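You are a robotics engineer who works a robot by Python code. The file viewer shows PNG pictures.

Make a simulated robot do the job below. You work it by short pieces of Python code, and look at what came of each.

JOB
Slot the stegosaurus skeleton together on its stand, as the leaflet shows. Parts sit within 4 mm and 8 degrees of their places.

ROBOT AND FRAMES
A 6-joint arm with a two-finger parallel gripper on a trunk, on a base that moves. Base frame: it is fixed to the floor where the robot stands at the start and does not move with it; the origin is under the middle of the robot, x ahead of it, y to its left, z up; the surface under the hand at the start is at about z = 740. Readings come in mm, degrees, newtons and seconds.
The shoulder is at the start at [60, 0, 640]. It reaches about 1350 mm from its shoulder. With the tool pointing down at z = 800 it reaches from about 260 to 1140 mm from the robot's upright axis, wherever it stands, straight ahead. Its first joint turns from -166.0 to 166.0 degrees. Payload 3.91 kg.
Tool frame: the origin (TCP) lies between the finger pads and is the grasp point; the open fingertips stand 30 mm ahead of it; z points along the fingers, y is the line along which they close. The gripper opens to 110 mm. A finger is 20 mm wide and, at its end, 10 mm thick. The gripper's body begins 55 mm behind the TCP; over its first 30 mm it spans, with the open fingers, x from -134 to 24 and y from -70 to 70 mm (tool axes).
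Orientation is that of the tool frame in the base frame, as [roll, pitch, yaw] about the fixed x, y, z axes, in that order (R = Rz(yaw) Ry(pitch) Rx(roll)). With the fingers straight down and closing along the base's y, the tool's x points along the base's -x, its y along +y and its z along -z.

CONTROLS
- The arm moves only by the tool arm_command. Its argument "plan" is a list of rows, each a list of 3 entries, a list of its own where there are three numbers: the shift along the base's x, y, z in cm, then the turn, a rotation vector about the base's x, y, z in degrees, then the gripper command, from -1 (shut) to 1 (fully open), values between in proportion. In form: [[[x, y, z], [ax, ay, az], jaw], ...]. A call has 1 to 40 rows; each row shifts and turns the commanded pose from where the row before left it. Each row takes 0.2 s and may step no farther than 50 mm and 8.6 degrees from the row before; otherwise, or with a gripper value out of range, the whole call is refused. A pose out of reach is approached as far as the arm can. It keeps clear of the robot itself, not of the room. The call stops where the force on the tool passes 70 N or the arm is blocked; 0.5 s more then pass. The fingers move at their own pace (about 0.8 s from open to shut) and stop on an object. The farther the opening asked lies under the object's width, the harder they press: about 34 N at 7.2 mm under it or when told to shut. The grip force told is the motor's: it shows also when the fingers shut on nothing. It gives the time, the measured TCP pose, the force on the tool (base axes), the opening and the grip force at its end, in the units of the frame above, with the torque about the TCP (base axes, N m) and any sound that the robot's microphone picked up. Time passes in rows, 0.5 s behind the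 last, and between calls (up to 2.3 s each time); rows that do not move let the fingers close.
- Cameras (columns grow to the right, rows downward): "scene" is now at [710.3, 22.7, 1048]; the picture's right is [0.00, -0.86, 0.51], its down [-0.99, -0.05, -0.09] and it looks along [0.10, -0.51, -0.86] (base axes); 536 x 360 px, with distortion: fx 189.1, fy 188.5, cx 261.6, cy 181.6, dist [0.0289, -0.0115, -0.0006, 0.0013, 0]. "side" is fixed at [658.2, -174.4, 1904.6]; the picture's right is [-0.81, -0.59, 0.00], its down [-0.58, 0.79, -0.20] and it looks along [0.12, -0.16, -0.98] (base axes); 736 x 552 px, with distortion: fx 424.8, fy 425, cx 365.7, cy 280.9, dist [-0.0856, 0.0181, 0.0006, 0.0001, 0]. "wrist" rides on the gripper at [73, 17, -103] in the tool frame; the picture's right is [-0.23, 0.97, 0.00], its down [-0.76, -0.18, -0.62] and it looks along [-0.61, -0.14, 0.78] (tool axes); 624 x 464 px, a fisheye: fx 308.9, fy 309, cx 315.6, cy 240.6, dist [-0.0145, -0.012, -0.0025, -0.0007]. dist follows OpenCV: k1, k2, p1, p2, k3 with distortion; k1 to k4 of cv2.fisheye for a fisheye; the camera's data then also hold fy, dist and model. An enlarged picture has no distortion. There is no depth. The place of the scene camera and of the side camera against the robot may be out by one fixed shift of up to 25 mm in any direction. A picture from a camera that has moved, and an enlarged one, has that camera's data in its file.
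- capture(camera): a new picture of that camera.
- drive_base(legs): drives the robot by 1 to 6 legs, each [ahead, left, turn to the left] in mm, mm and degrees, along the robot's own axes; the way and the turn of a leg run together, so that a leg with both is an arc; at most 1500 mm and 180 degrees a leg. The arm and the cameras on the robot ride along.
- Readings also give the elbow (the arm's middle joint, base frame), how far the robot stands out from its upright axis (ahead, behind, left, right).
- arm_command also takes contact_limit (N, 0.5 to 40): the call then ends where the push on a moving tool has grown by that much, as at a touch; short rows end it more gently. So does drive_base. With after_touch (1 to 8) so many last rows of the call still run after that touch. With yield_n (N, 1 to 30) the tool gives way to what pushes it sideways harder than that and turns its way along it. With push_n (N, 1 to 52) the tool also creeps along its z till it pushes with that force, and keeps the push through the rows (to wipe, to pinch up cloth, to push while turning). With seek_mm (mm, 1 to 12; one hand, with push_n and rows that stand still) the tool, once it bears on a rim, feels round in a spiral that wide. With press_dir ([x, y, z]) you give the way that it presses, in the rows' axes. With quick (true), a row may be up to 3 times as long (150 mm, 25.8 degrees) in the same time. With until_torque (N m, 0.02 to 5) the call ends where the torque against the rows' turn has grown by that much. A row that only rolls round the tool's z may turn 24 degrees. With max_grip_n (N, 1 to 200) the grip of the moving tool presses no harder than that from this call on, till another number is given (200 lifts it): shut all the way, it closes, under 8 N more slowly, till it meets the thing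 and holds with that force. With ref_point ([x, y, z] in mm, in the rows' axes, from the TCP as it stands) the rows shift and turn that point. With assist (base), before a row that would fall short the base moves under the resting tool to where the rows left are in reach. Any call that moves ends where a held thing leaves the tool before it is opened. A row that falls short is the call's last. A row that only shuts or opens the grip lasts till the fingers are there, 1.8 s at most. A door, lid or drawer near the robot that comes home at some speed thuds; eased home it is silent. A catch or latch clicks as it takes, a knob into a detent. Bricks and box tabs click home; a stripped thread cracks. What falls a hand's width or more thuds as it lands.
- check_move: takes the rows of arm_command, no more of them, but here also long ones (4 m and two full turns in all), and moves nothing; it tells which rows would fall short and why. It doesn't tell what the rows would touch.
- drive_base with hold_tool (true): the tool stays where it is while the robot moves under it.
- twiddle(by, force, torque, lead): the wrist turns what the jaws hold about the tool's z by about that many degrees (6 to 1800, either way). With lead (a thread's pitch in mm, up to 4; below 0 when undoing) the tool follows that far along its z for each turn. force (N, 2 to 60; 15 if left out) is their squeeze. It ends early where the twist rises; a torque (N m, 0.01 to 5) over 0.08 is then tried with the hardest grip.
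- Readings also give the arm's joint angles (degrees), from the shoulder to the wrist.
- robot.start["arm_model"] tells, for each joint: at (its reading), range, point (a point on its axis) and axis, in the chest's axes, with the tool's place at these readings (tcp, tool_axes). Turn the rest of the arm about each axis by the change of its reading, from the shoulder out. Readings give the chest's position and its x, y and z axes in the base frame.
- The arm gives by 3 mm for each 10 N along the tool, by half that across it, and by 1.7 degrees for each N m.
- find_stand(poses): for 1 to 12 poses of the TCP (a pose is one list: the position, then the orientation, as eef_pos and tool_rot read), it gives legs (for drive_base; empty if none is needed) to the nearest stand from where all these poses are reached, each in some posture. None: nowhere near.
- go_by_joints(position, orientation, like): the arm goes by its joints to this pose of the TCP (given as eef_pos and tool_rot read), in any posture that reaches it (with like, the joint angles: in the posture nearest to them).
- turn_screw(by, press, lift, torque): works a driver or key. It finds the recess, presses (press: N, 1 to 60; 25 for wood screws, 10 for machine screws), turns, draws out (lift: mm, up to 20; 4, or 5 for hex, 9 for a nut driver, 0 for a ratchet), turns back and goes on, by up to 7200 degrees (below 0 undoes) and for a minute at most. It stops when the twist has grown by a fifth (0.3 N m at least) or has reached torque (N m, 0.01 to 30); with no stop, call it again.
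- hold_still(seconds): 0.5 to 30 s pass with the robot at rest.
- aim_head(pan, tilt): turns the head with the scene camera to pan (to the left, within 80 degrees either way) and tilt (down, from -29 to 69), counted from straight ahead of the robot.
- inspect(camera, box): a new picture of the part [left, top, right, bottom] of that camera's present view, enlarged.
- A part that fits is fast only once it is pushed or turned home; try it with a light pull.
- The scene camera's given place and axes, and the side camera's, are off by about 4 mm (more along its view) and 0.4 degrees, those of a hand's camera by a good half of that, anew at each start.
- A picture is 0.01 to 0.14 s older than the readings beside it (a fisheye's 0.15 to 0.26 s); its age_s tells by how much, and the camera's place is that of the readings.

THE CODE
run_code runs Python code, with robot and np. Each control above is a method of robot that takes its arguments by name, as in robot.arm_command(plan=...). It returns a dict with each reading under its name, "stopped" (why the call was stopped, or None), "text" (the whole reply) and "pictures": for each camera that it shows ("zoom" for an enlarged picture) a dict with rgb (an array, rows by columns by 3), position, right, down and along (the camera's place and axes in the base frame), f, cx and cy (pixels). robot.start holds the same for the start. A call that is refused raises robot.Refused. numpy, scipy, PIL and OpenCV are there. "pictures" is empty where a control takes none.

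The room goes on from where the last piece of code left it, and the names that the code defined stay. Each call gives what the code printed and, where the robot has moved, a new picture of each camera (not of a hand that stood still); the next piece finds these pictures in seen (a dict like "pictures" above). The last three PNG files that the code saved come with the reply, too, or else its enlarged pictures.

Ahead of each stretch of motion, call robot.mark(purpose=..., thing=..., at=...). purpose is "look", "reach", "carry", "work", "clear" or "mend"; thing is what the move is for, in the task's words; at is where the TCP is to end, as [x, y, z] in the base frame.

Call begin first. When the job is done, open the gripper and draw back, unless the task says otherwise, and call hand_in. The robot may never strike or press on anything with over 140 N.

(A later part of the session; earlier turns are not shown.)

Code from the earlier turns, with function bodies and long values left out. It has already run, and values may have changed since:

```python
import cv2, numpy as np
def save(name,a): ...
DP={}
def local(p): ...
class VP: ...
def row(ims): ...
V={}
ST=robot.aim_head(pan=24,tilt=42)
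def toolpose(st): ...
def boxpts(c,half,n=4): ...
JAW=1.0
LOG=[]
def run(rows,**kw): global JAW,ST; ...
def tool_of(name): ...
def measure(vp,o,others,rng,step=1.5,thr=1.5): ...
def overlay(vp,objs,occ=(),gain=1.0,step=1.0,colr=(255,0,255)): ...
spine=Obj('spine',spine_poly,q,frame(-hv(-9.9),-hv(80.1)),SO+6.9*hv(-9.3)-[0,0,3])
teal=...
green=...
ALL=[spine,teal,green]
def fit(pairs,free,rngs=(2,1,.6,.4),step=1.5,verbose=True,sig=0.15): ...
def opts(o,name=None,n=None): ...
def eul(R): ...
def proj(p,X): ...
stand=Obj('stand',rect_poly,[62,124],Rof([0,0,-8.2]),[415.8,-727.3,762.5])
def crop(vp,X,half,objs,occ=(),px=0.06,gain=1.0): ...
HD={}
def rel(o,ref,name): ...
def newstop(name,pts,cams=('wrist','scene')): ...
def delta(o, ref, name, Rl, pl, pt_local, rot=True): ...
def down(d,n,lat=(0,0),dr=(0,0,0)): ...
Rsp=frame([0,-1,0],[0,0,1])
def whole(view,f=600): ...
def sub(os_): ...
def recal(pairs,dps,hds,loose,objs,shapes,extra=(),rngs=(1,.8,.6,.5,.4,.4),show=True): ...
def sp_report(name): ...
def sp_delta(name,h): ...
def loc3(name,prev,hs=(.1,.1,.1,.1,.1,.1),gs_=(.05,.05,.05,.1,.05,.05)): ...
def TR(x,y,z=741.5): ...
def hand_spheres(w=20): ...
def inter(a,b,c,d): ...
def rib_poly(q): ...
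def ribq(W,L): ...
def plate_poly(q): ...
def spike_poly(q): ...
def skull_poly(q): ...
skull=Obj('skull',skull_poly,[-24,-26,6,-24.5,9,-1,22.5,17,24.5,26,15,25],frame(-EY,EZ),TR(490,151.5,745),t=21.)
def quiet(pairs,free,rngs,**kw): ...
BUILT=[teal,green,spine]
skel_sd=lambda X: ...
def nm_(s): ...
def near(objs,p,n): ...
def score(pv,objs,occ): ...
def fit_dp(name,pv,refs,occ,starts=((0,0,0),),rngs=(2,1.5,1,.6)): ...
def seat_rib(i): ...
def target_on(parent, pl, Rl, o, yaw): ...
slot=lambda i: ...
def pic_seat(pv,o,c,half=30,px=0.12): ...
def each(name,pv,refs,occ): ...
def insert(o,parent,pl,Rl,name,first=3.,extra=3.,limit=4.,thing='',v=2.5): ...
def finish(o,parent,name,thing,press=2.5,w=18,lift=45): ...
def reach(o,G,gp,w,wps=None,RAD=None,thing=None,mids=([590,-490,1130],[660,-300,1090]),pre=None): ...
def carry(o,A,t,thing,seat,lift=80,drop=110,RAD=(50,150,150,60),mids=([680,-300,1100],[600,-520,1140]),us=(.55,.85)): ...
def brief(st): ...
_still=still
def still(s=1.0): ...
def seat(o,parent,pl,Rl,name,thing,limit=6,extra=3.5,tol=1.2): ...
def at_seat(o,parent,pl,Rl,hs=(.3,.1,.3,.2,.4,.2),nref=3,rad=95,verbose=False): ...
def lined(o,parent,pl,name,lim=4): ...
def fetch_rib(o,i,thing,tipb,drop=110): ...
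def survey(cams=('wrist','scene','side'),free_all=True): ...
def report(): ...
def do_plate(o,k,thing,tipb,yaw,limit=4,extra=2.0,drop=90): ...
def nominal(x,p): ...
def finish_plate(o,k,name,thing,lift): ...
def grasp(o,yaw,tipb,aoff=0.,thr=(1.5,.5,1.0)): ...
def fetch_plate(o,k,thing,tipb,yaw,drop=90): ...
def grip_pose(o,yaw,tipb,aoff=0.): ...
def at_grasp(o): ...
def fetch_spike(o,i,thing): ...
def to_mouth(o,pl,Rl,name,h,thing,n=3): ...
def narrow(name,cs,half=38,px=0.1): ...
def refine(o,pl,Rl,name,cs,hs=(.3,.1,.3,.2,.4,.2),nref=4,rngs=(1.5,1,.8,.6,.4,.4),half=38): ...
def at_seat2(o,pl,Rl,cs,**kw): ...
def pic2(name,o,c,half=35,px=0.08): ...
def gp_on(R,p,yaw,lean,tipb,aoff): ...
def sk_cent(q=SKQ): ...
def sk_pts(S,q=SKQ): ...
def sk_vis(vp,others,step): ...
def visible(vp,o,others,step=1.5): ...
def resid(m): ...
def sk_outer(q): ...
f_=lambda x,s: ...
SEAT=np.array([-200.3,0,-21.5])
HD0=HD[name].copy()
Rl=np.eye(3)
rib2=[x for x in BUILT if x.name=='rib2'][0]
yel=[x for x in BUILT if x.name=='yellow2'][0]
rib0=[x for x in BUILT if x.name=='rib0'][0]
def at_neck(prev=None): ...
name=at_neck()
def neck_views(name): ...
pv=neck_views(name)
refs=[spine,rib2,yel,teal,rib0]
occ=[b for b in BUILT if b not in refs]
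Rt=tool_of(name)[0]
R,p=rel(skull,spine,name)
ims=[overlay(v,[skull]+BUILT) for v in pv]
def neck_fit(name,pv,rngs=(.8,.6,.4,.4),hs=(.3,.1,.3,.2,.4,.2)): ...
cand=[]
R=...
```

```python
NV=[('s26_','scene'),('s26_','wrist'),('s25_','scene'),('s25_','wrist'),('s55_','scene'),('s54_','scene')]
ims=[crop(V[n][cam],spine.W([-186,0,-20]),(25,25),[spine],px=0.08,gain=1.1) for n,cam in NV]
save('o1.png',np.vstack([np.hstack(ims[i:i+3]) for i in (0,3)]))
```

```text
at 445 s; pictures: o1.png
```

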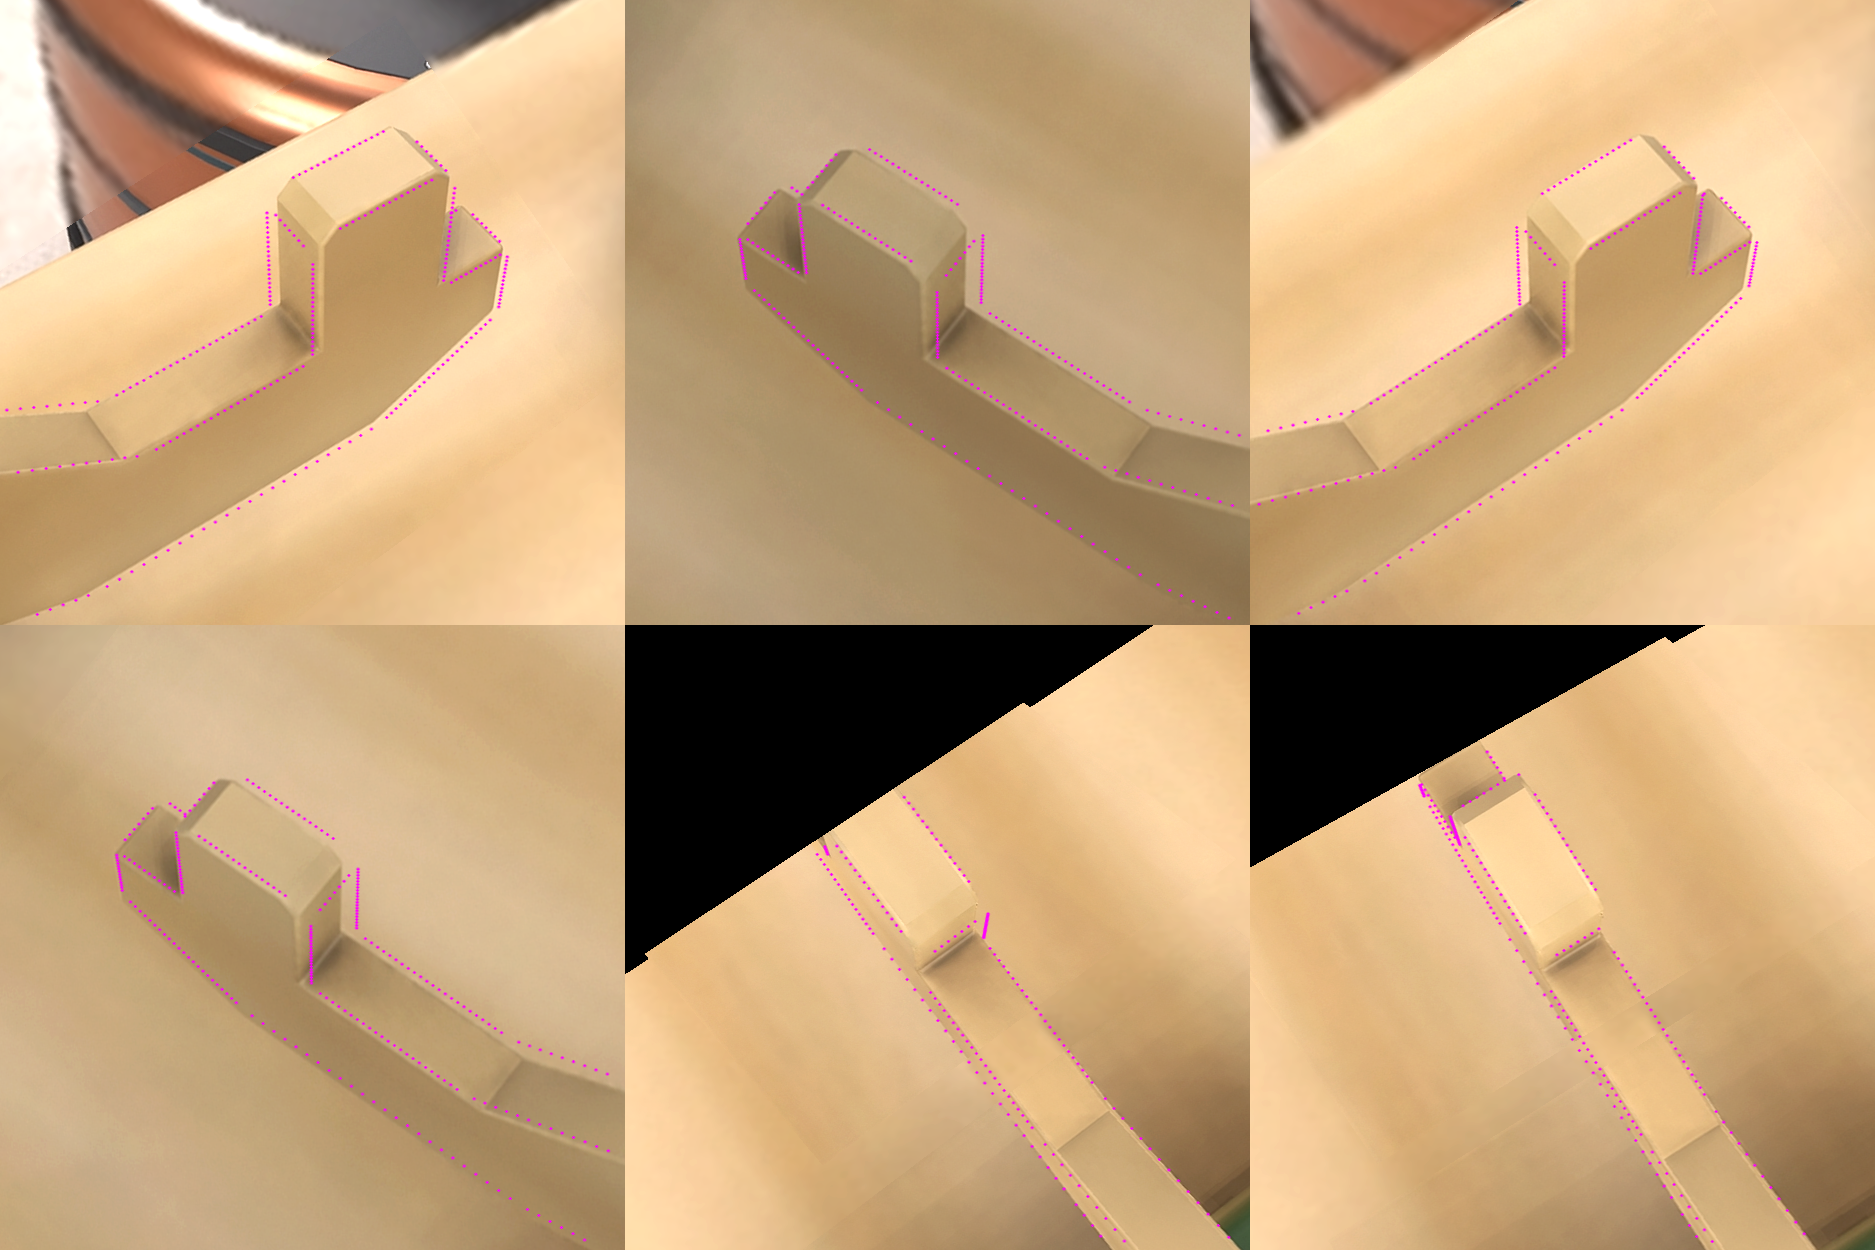

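```python
qs0=spine.q.copy(); spine.q[24]=-196.5; spine.q[25]=-184.7; spine.q[27]=-167.5
prs=[]
for n,cam in NV+[('s55_','wrist'),('s54_','wrist'),('s77_','wrist')]:
    prs.append((VP(V[n][cam],spine.W([-178,0,-20]),(36,30),0.08),[spine],[skull] if n=='s77_' else []))
for n,cam in [('s26_','wrist'),('s26_','scene'),('s55_','wrist'),('s55_','scene'),('s54_','wrist'),('s54_','scene'),('s77_','wrist')]:
    os_=[spine,teal,rib2,rib0]+([yel] if n in('s55_','s77_') else [])
    prs.append((VP(V[n][cam],spine.W([-112,0,-5]),(50,45),0.1),os_,[yel] if n=='s54_' else []))
NN=['s25_','s26_','s54_','s55_','s77_']; d0={n:DP[n].copy() for n in NN}
idx=[22,23,24,25,26,27,41,42,43,44]
for rngs in ((1.2,1,.8),(.6,.5,.4,.4)):
    sd=fit(prs,[(spine.q,idx,1.)]+[(DP[n],None,[1,1,1,.15,.15,.15],d0[n]) for n in NN]+[(HD[n],None,[.2,.2,.2,.05,.05,.05],np.zeros(6)) for n in NN[:4]],rngs=rngs,step=.8,verbose=False)
print(qs0[idx],'\n',spine.q[idx],'\n',sd[:10]); print([(DP[n]-d0[n]).round(2).tolist() for n in NN]); print('peg centre',spine.q[24:26].mean())
ims=[crop(V[n][cam],spine.W([-186,0,-20]),(25,25),[spine],px=0.08,gain=1.1) for n,cam in NV[:2]+[('s77_','wrist'),NV[2],NV[4],NV[5]]]
save('o1.png',np.vstack([np.hstack(ims[i:i+3]) for i in (0,3)]))
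```

```text
[-203.93  -21.45 -196.94 -183.88   -6.9  -168.59 -162.27  -37.23 -191.24  -30.22] 
 [-203.83  -21.59 -196.83 -185.18   -6.98 -167.09 -161.23  -37.05 -190.85  -29.95] 
 [0.1  0.13 0.08 0.06 0.14 0.08 0.36 0.15 0.49 0.3 ]
[[0.28, -0.09, 0.18, 0.05, -0.01, -0.09], [0.52, -0.41, -0.63, 0.39, 0.13, -0.15], [0.38, 0.18, -0.38, -0.1, 0.24, -0.15], [0.22, 0.18, -0.32, -0.2, 0.18, -0.11], [-0.07, -0.03, 0.2, 0.02, -0.03, 0.03]]
peg centre -191.00774249778695
at 445 s; pictures: o1.png
```

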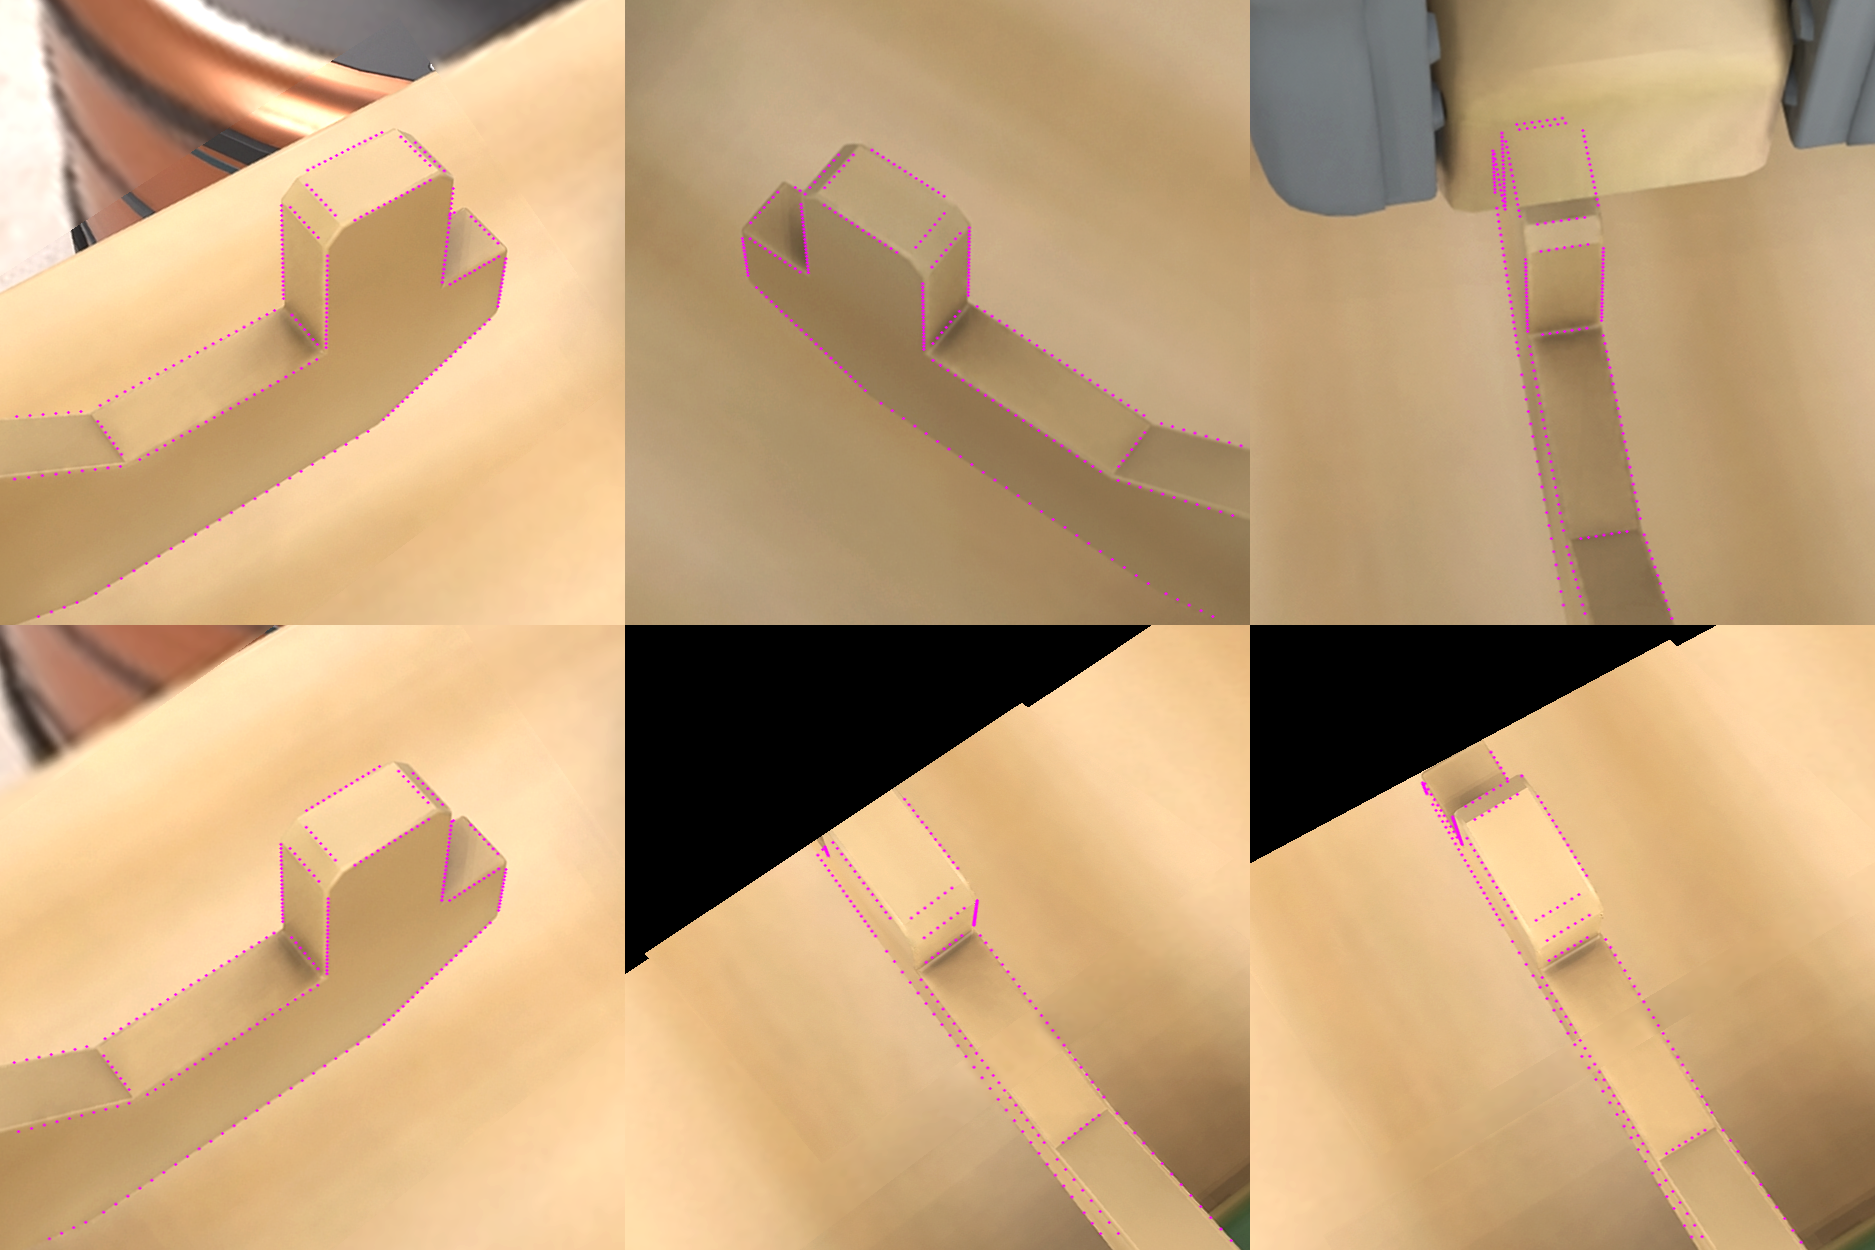

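```python
SEAT=np.array([-200.25,0,-21.55])
def neck_rep(name):
    R,p=rel(skull,spine,name); return p+R@[9.25,0,0]-(SEAT+[9.25,0,0])
neck_fit(name,pv); print(neck_rep(name))
to_mouth(skull,SEAT,Rl,name,17.0,'skull',n=4)
name=at_neck(name); pv=neck_views(name); Rt=tool_of(name)[0]
fit_dp(name,pv,refs,occ+[skull],starts=[Rt@np.array([x,y,0.]) for x in (-1.5,0,1.5) for y in (-1.5,0,1.5)])
neck_fit(name,pv); print(neck_rep(name))
def neck_pic(name): save('o1.png',np.hstack([crop(V[name]['wrist'],spine.W([-172,0,-10]),(22,30),[skull]+BUILT,px=0.06,gain=1.2),crop(V[name]['scene'],spine.W([-160,0,0]),(40,38),[skull]+BUILT,px=0.076,gain=1.1)]))
neck_pic(name)
```

```text
['wrist 89/91 0.04', 'wrist 194/199 0.04', 'wrist 444/457 0.05', 'scene 121/122 0.04', 'scene 89/90 0.04']
off seat (spine axes) [-0.52  1.49 34.78] socket [-0.47  1.49 34.64] [-0.03  0.54 -0.  ] DP [ 0.6   0.35  0.57  0.15  0.09 -0.02] sd [0.15 0.14 0.19] [0.11 0.05 0.12] in hand [-15.64   1.51  38.57] [-179.68    6.92   -0.13]
[-0.52  1.49 34.7 ]
[ -1.54  -0.36 -17.78] [-0.  0.  0.]
t 445.8 [439.9, -567.9, 901.5] [179.8, 7.0, -98.6] F [-1.7, 0.2, -0.1] w 21.3 g 33.9  []
t 446.8 [440.0, -567.9, 901.8] [179.8, 7.0, -98.6] F [0.3, -0.1, 0.2] w 21.3 g 34.1  ['mean force: [-0.06, -0.18, 0.02]']
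['wrist 77/77 0.05', 'wrist 182/184 0.05', 'wrist 436/444 0.06', 'scene 104/111 0.05', 'scene 59/69 0.05']
off seat (spine axes) [-0.08 -0.29 18.1 ] socket [-0.03 -0.3  17.97] [ 0.04  0.52 -0.05] DP [-0.43 -0.37  1.14  0.11  0.02  0.06] sd [0.15 0.14 0.2 ] [0.1  0.05 0.11] in hand [-15.62   1.52  38.55] [-179.71    6.91   -0.12]
[-0.08 -0.3  18.02]
at 447 s; pictures: scene, wrist, side, o1.png
```

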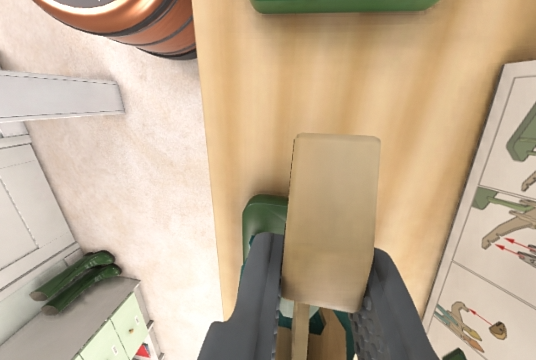

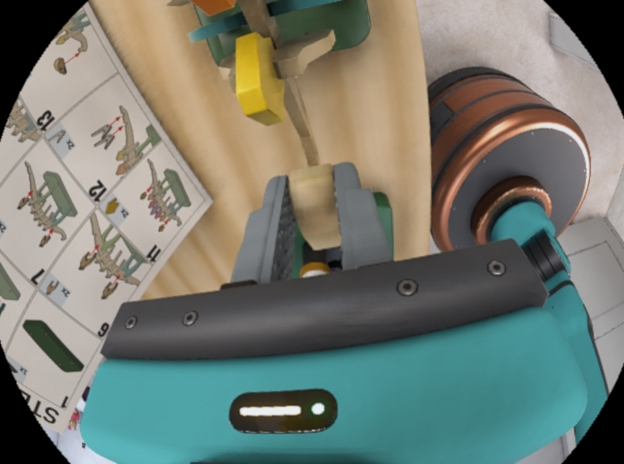

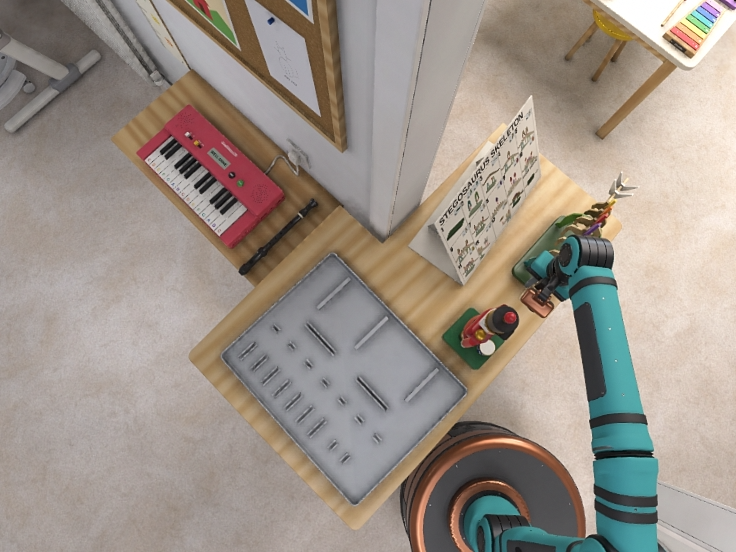

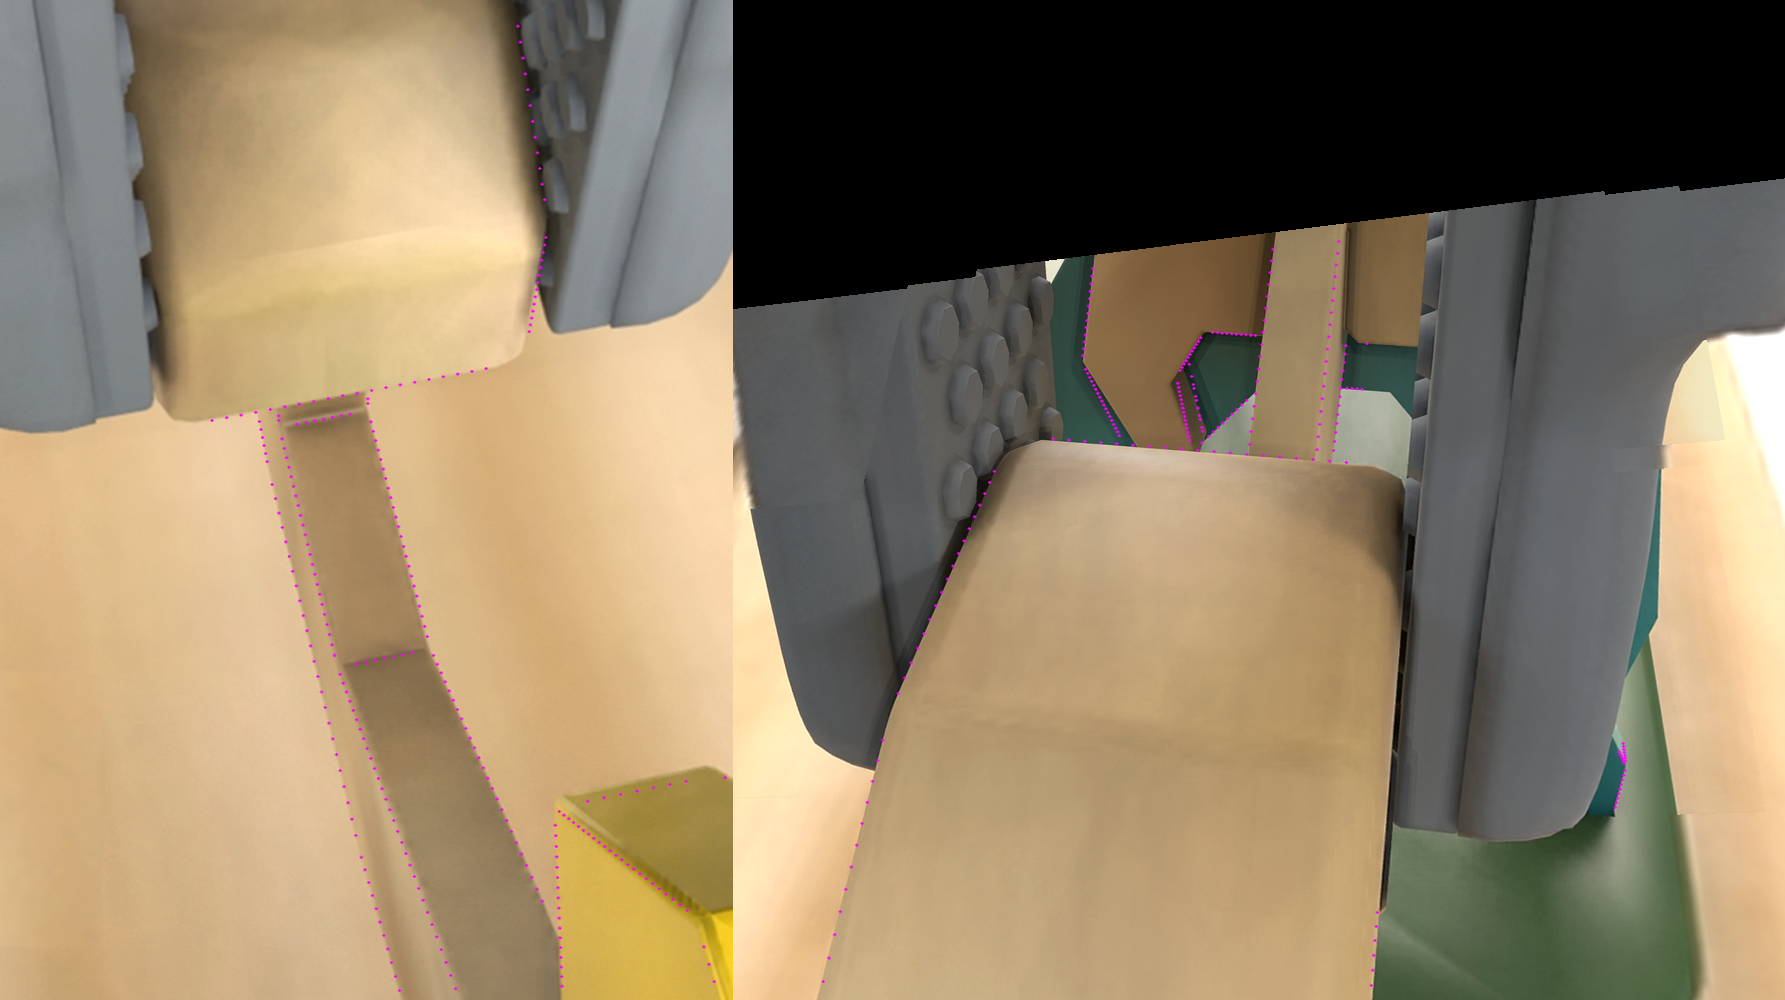

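```python
dp,_=delta(skull,spine,name,Rl,SEAT+[0,0,11.3],np.zeros(3),rot=False); print(dp)
robot.mark(purpose='work',thing='skull',at=[float(a) for a in np.array(ST['eef_pos'])+dp-[0,0,11.3]])
run(down(2.,1,dp)+down(-dp[2]-2.,3),contact_limit=1.6); _still(0.9)
def neck_check(prev):
    name=at_neck(prev); pv=neck_views(name); Rt=tool_of(name)[0]
    fit_dp(name,pv,[teal],[b for b in BUILT if b is not teal]+[skull],starts=[Rt@np.array([x,y,0.]) for x in (-1.5,0,1.5) for y in (-1.5,0,1.5)]); dT=DP[name].copy()
    fit_dp(name,pv,refs,occ+[skull],starts=[Rt@np.array([x,y,0.]) for x in (-1.5,0,1.5) for y in (-1.5,0,1.5)])
    print('DP by teal',dT,'by all',DP[name]); neck_fit(name,pv); print(neck_rep(name)); return name,pv
name,pv=neck_check(name)
save('o1.png',np.hstack([crop(V[name]['wrist'],spine.W([-168,0,-10]),(22,30),[skull]+BUILT,px=0.06,gain=1.2),crop(V[name]['wrist'],spine.W([-125,0,5]),(55,50),[skull]+BUILT,px=0.1,gain=1.2)]))
```

```text
[ 0.27 -0.14 -6.8 ]
t 448.0 [440.7, -569.6, 899.0] [179.8, 7.0, -98.6] F [0.3, 0.7, 1.1] w 21.3 g 34.2 stopped in row 4: the  []
t 448.9 [440.6, -569.6, 899.0] [179.8, 7.0, -98.6] F [0.0, -0.3, 0.8] w 21.3 g 34.0  ['mean force: [-0.02, -0.01, 0.42]']
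DP by teal [-0.18  0.48  1.03  0.06  0.04  0.02] by all [ 0.03  0.43  1.06  0.11  0.1  -0.03]
['wrist 73/73 0.04', 'wrist 174/174 0.05', 'wrist 435/442 0.06', 'scene 109/118 0.05', 'scene 68/74 0.04']
off seat (spine axes) [ 0.67  0.78 15.48] socket [ 0.72  0.75 15.35] [ 0.01  0.43 -0.15] DP [-0.1   0.42  1.2   0.09  0.04 -0.02] sd [0.14 0.14 0.21] [0.1  0.05 0.11] in hand [-15.62   1.53  38.54] [-179.74    6.93   -0.1 ]
[ 0.67  0.75 15.41]
at 449 s; pictures: scene, wrist, side, o1.png
```

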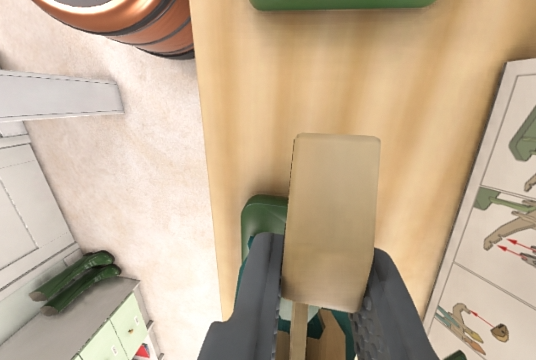

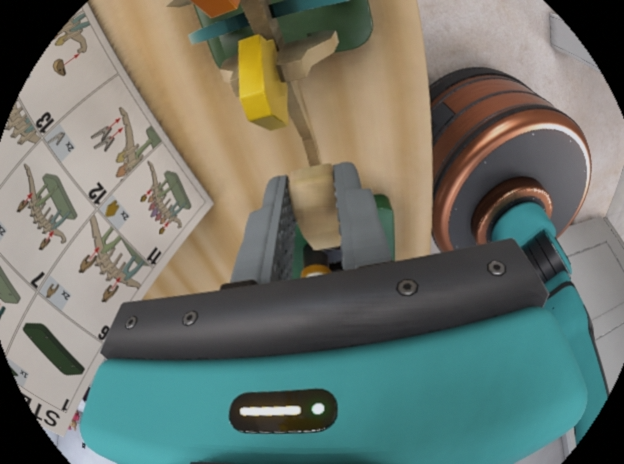

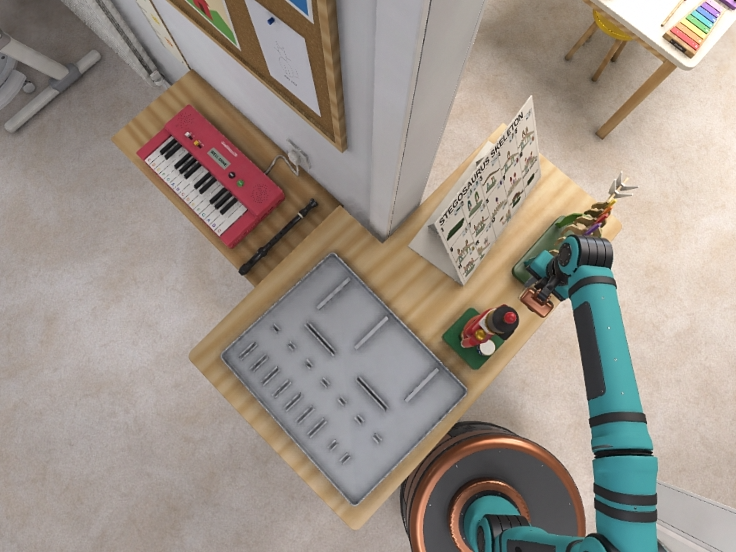

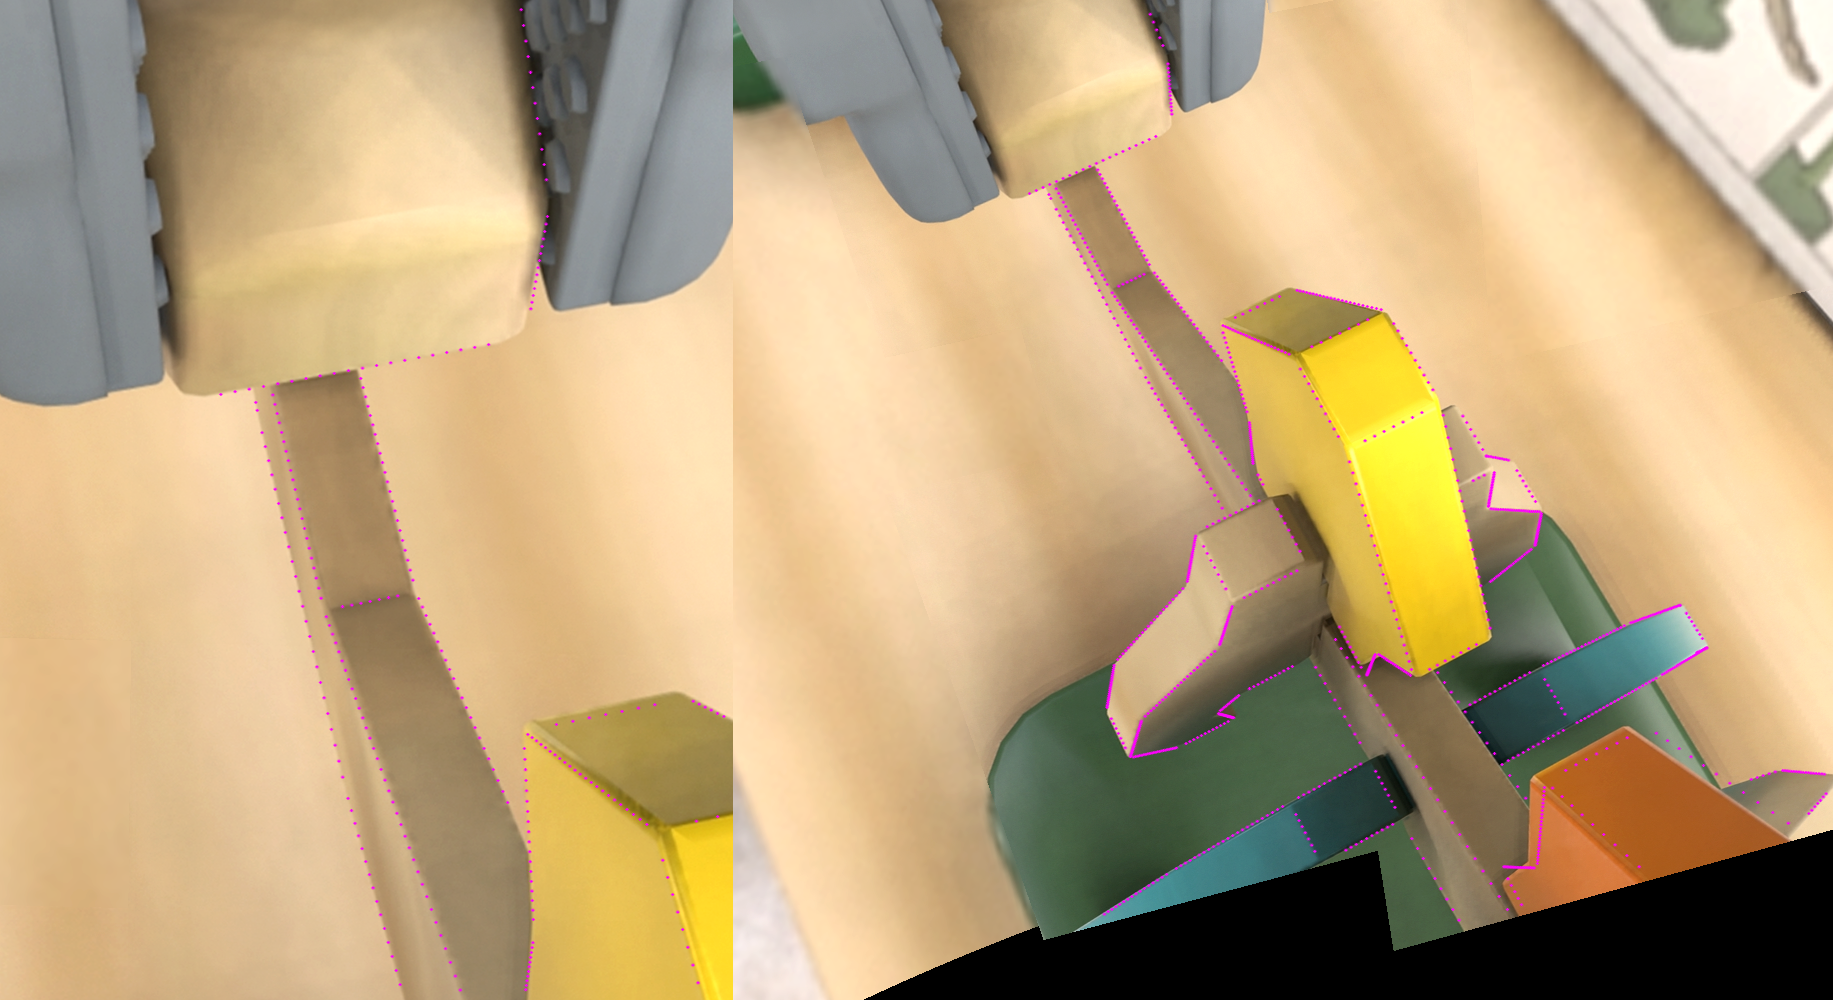

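```python
for L in LOG[-4:]: print(L['text'][:900]); print('---')
```

```text
clock: 438.0
eef_pos: [503.8, 41.6, 780.7]
tool_rot: [179.7, 7.1, -100.2]
wrist_force: [-1.2, 0.2, 2.3]
mean force: [-0.27, 0.21, 0.67]
moment: [0.07, 0.0, 0.04]
width: 21.3
grip_force: 34.1
joint angles: [-2.1, -9.5, 0.0, 131.0, 8.3, 57.5, -82.2]
elbow: [9.9, -0.9, 1231.3]
joints allow a turn about the tool's z of: [250.0, -90.0]
robot x, y, heading: [1.8, 2.2, 0.2]
stands out: [562.0, 305.0, 305.0, 305.0]
chest position: [61.2, -0.2, 639.3]
chest axes: [[1.0, 0.0, -0.0019], [0.0, 1.0, -0.0001], [0.0019, 0.0001, 1.0]]
head pan, tilt: [10.4, 30.0]
---
clock: 443.6
eef_pos: [441.6, -567.1, 918.7]
tool_rot: [179.8, 7.0, -98.6]
wrist_force: [-0.3, 0.3, -0.4]
moment: [-0.01, -0.03, 0.01]
width: 21.3
grip_force: 34.5
joint angles: [57.4, 10.9, 0.0, 93.2, 4.6, 81.2, -139.9]
elbow: [144.8, -134.8, 1211.4]
joints allow a turn about the tool's z of: [310.0, -30.0]
robot x, y, heading: [1.8, 2.2, 0.2]
stands out: [501.0, 305.0, 305.0, 678.0]
chest position: [60.9, -1.2, 639.4]
chest axes: [[1.0, 0.0001, -0.0026], [-0.0001, 1.0, 0.0025], [0.0026, -0.0025, 1.0]]
head pan, tilt: [10.4, 30.0]
---
clock: 445.8
eef_pos: [439.9, -567.9, 901.5]
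tool_rot: [179.8, 7.0, -98.6]
wrist_force: [-1.7, 0.2, -0.1]
moment: [-0.03, 0.01, -0.02]
width: 21.3
grip_force: 33.9
joint angles: [57.6, 11.1, 0.0, 94.7, 4.6, 79.6, -140.1]
elbow: [146.7, -135.0, 1214.8]
joints allow a turn about the tool's z of: [310.0, -30.0]
robot x, y, heading: [1.8, 2.2, 0.2]
stands out: [499.0, 305.0, 305.0, 678.0]
chest position: [60.9, -1.2, 639.4]
chest axes: [[1.0, 0.0, -0.0026], [0.0, 1.0, 0.0026], [0.0026, -0.0026, 1.0]]
head pan, tilt: [10.4, 30.0]
---
clock: 448.0
eef_pos: [440.7, -569.6, 899.0]
tool_rot: [179.8, 7.0, -98.6]
wrist_force: [0.3, 0.7, 1.1]
moment: [0.0, -0.03, 0.01]
width: 21.3
grip_force: 34.2
joint angles: [57.6, 11.3, 0.0, 94.7, 4.6, 79.4, -140.1]
elbow: [144.1, -140.4, 1211.9]
joints allow a turn about the tool's z of: [310.0, -30.0]
robot x, y, heading: [1.8, 2.2, 0.2]
stands out: [500.0, 305.0, 305.0, 679.0]
chest position: [60.9, -1.2, 639.4]
chest axes: [[1.0, 0.0, -0.0025], [0.0, 1.0, 0.0025], [0.0025, -0.0025, 1.0]]
head pan, tilt: [10.4, 30.0]
stopped in row 4: the force on the tool changed by as much as was asked; the commanded pose now lies on the row's line, as far along as the tool got
---
at 449 s; pictures: none, as the robot has not moved
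```

```python
_still(3.0); print(ST['text'])
```

```text
t 451.9 [440.6, -569.6, 899.0] [179.8, 7.0, -98.6] F [0.3, -0.1, -0.4] w 21.3 g 34.4  ['mean force: [0.06, 0.02, 0.57]']
clock: 451.9
eef_pos: [440.6, -569.6, 899.0]
tool_rot: [179.8, 7.0, -98.6]
wrist_force: [0.3, -0.1, -0.4]
mean force: [0.06, 0.02, 0.57]
moment: [0.0, 0.01, -0.01]
width: 21.3
grip_force: 34.4
joint angles: [57.6, 11.3, 0.0, 94.7, 4.6, 79.4, -140.1]
elbow: [145.3, -138.3, 1210.0]
robot x, y, heading: [1.8, 2.2, 0.2]
stands out: [500.0, 305.0, 305.0, 679.0]
chest position: [60.9, -1.2, 639.4]
chest axes: [[1.0, 0.0, -0.0025], [0.0, 1.0, 0.0025], [0.0025, -0.0025, 1.0]]
head pan, tilt: [10.4, 30.0]
at 452 s; pictures: scene, wrist, side
```

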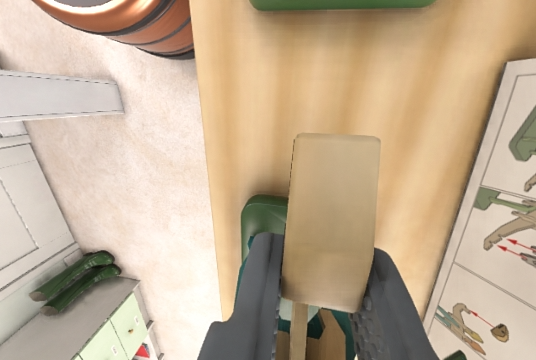

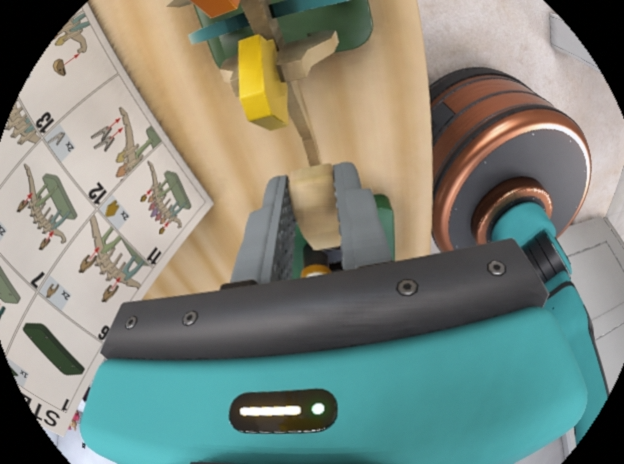

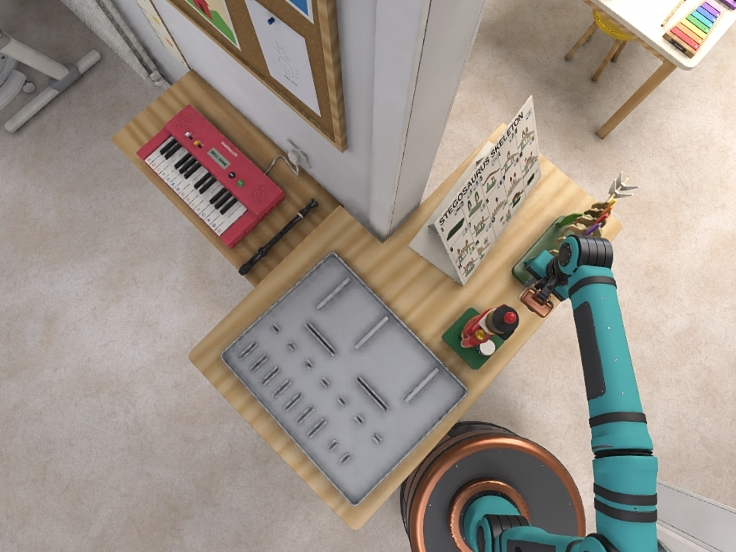

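```python
As=spine.pose()[0]
robot.mark(purpose='work',thing='skull',at=[float(a) for a in np.array(ST['eef_pos'])+As@[-0.7,-0.75,-15.4]])
run([[As@np.array([-0.7,-1.2,-1.4])/40,[0,0,0],JAW]]*4); _still(1.5)
name,pv=neck_check(name)
def neck_pic(name): save('o1.png',np.hstack([crop(V[name]['wrist'],spine.W([-168,0,-10]),(22,30),[skull]+BUILT,px=0.06,gain=1.2),crop(V[name]['wrist'],spine.W([-125,0,5]),(55,50),[skull]+BUILT,px=0.1,gain=1.2)]))
neck_pic(name)
```

```text
t 452.9 [439.8, -568.2, 898.4] [179.9, 7.0, -98.6] F [0.3, 0.6, 0.7] w 21.3 g 34.4  []
t 454.4 [439.7, -568.2, 898.5] [179.8, 7.0, -98.6] F [-0.6, -0.6, 1.5] w 21.3 g 34.7  ['mean force: [0.32, -0.24, 1.25]']
DP by teal [ 0.06 -0.84  0.99  0.09 -0.01  0.07] by all [ 1.   -1.03  1.12  0.17  0.34 -0.22]
['wrist 72/72 0.04', 'wrist 182/183 0.05', 'wrist 438/447 0.06', 'scene 105/113 0.06', 'scene 63/71 0.05']
off seat (spine axes) [ 0.56  0.37 15.64] socket [ 0.61  0.32 15.49] [-0.25  0.57 -0.3 ] DP [ 0.63 -1.02  1.4   0.24  0.12 -0.14] sd [0.14 0.14 0.22] [0.1  0.05 0.11] in hand [-15.62   1.53  38.55] [-179.77    6.93   -0.09]
[ 0.56  0.32 15.55]
at 454 s; pictures: scene, wrist, side, o1.png
```

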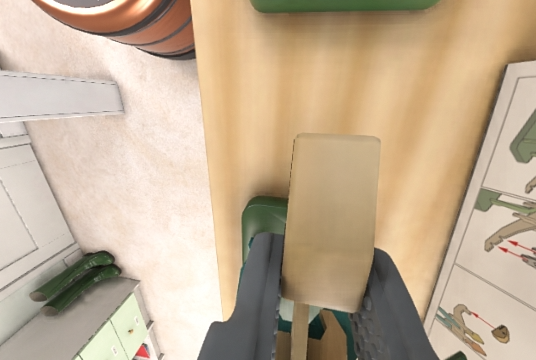

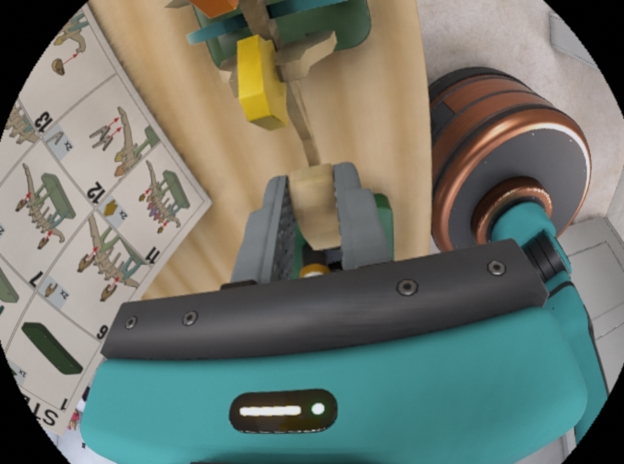

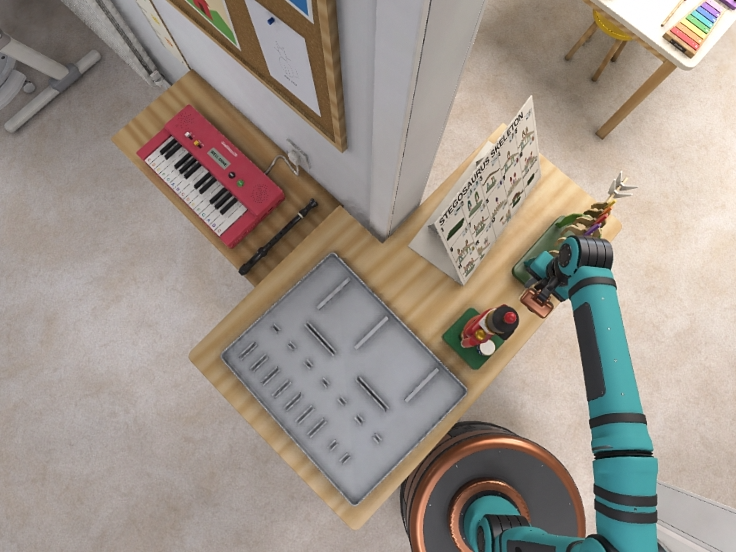

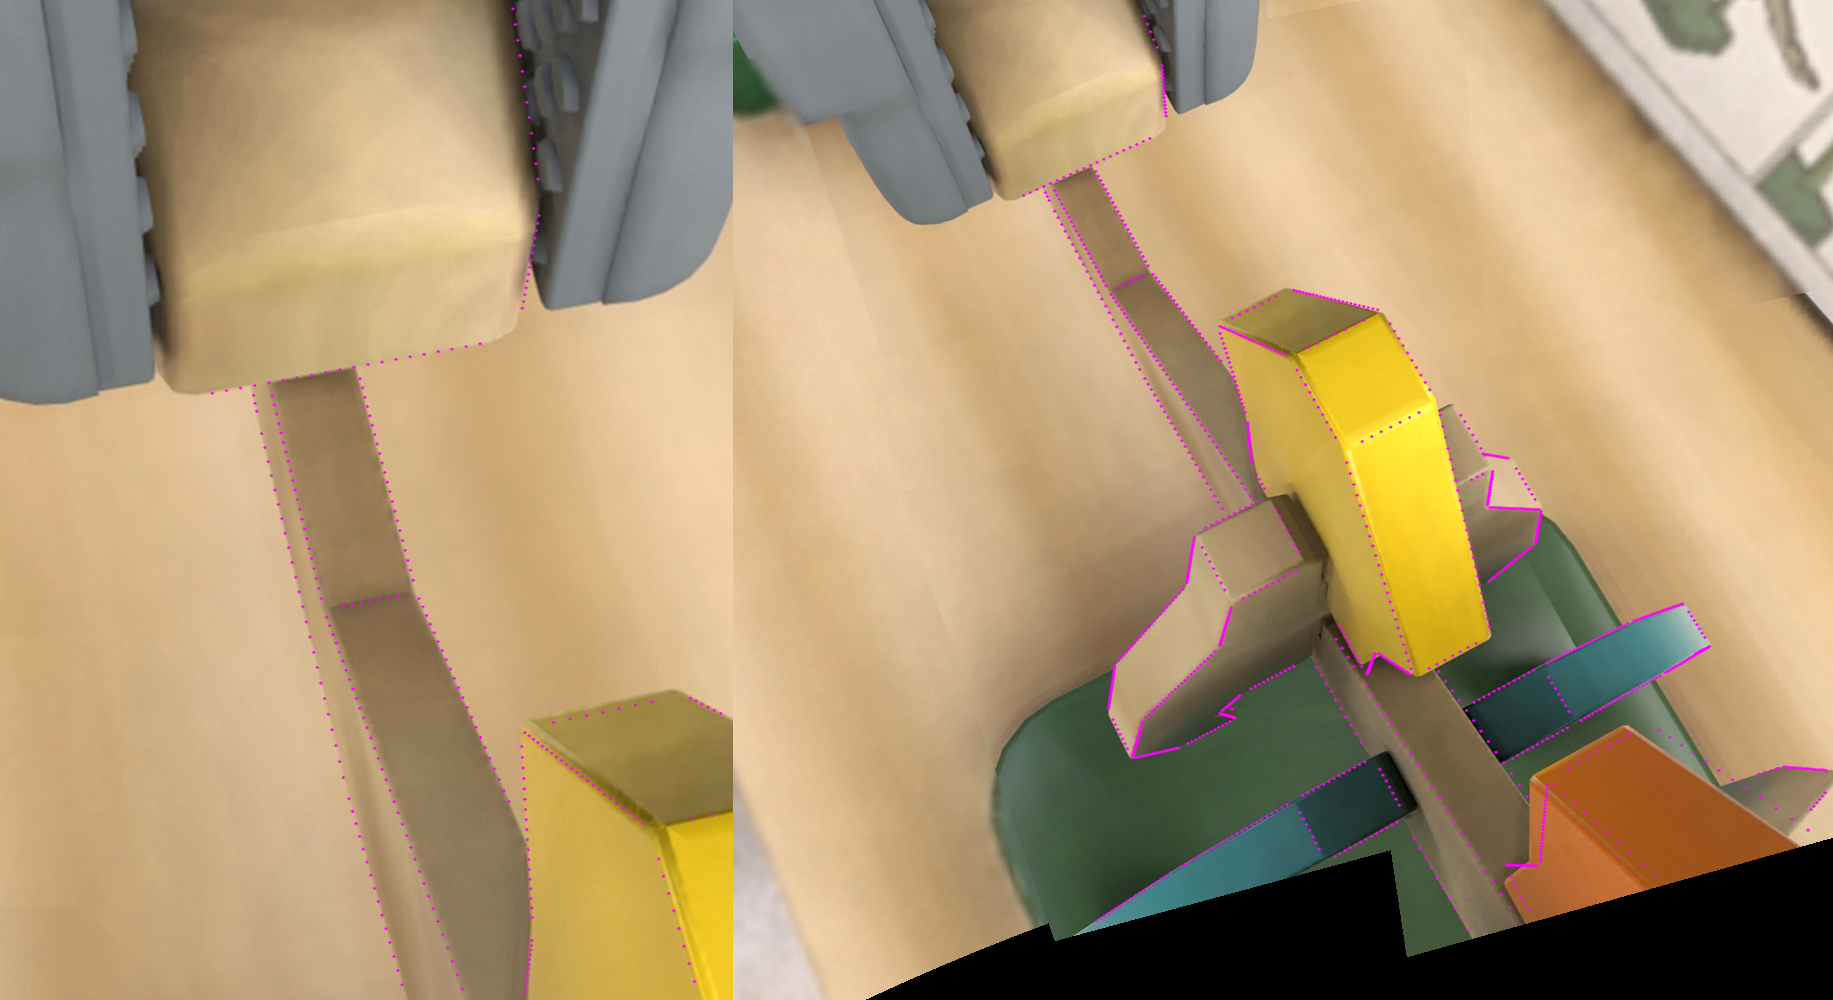

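```python
run([[As@np.array([-0.4,-1.0,0.])/40,[0,0,0],JAW]]*4); _still(1.5)
def neck_fit(name,pv,rngs=(.8,.6,.4,.4),hs=(.1,.05,.1,.1,.2,.1)):
    # the spine may shift and rock in its play
    others=refs[1:]
    sd=fit([(v,refs+[skull],occ) for v in pv],[(DP[name],None,[2,2,2,.15,.15,.15],np.r_[DP[name][:3],0,0,0]),(skull.d,None,hs),(HD[name],None,[.3,.3,.3,.05,.05,.05],HD0),(spine.d,None,[.3,.3,1.,.6,.6,.2])]+[(x.d,None,[.08,.08,.03,.3,.1,.1] if x in (teal,green) else [.15,.15,.1,.6,.6,.6]) for x in others],rngs=rngs,step=.8,verbose=False)
    print('spine moved',spine.d)
    for x in refs+[skull]: x.bake()
    q=[]
    for v in pv:
        ms=[m for x in refs+[skull] for m in [measure(v,x,refs+[skull]+occ,0.4)] if m is not None and len(m['S'])]
        if ms: q.append('%s %d/%d %.2f'%(v.view.cam,sum(len(m['S']) for m in ms),sum(m['tot'] for m in ms),np.median(np.abs(np.concatenate([resid(m) for m in ms])))))
    R,p=rel(skull,spine,name); print(q); print('turn',eul(R),'DP',DP[name],'in hand',skull.p,eul(skull.R))
    R,p=spine.rel(); print('spine in stand',p,eul(R@Rsp.T),'peg',p+R@[-191,0,-7])
SP_KEEP=(spine.R.copy(),spine.p.copy()); R,p=spine.rel(); print('before',p,eul(R@Rsp.T),'peg',p+R@[-191,0,-7])
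name,pv=neck_check(name); neck_pic(name)
```

```text
t 455.3 [439.7, -568.7, 898.9] [179.9, 7.0, -98.6] F [1.0, 0.2, 1.4] w 21.3 g 34.0  []
t 456.9 [438.2, -567.8, 897.5] [179.9, 7.0, -98.6] F [-0.4, 0.0, 0.3] w 21.3 g 34.1  ['mean force: [0.17, -0.09, -0.03]']
before [ -0.01 -19.42 106.21] [-0.14 -0.   -0.07] peg [  0.22 171.56  98.74]
DP by teal [ 0.71 -0.2   2.39 -0.03  0.08 -0.08] by all [ 1.27 -0.23  0.47 -0.04 -0.31 -0.35]
spine moved [-0.02  0.1   0.01 -0.27  0.06  0.28]
['wrist 74/74 0.04', 'wrist 172/172 0.05', 'wrist 439/441 0.06', 'scene 104/111 0.05', 'scene 70/74 0.05']
turn [ 0.02  0.39 -0.65] DP [ 0.85 -0.23  0.63  0.03  0.13 -0.17] in hand [-15.63   1.54  38.54] [-179.77    6.94   -0.09]
spine in stand [  0.08 -19.4  106.22] [-0.08  0.27  0.2 ] peg [ -0.63 171.59  98.95]
[ 0.51 -0.21 14.28]
at 457 s; pictures: scene, wrist, side, o1.png
```

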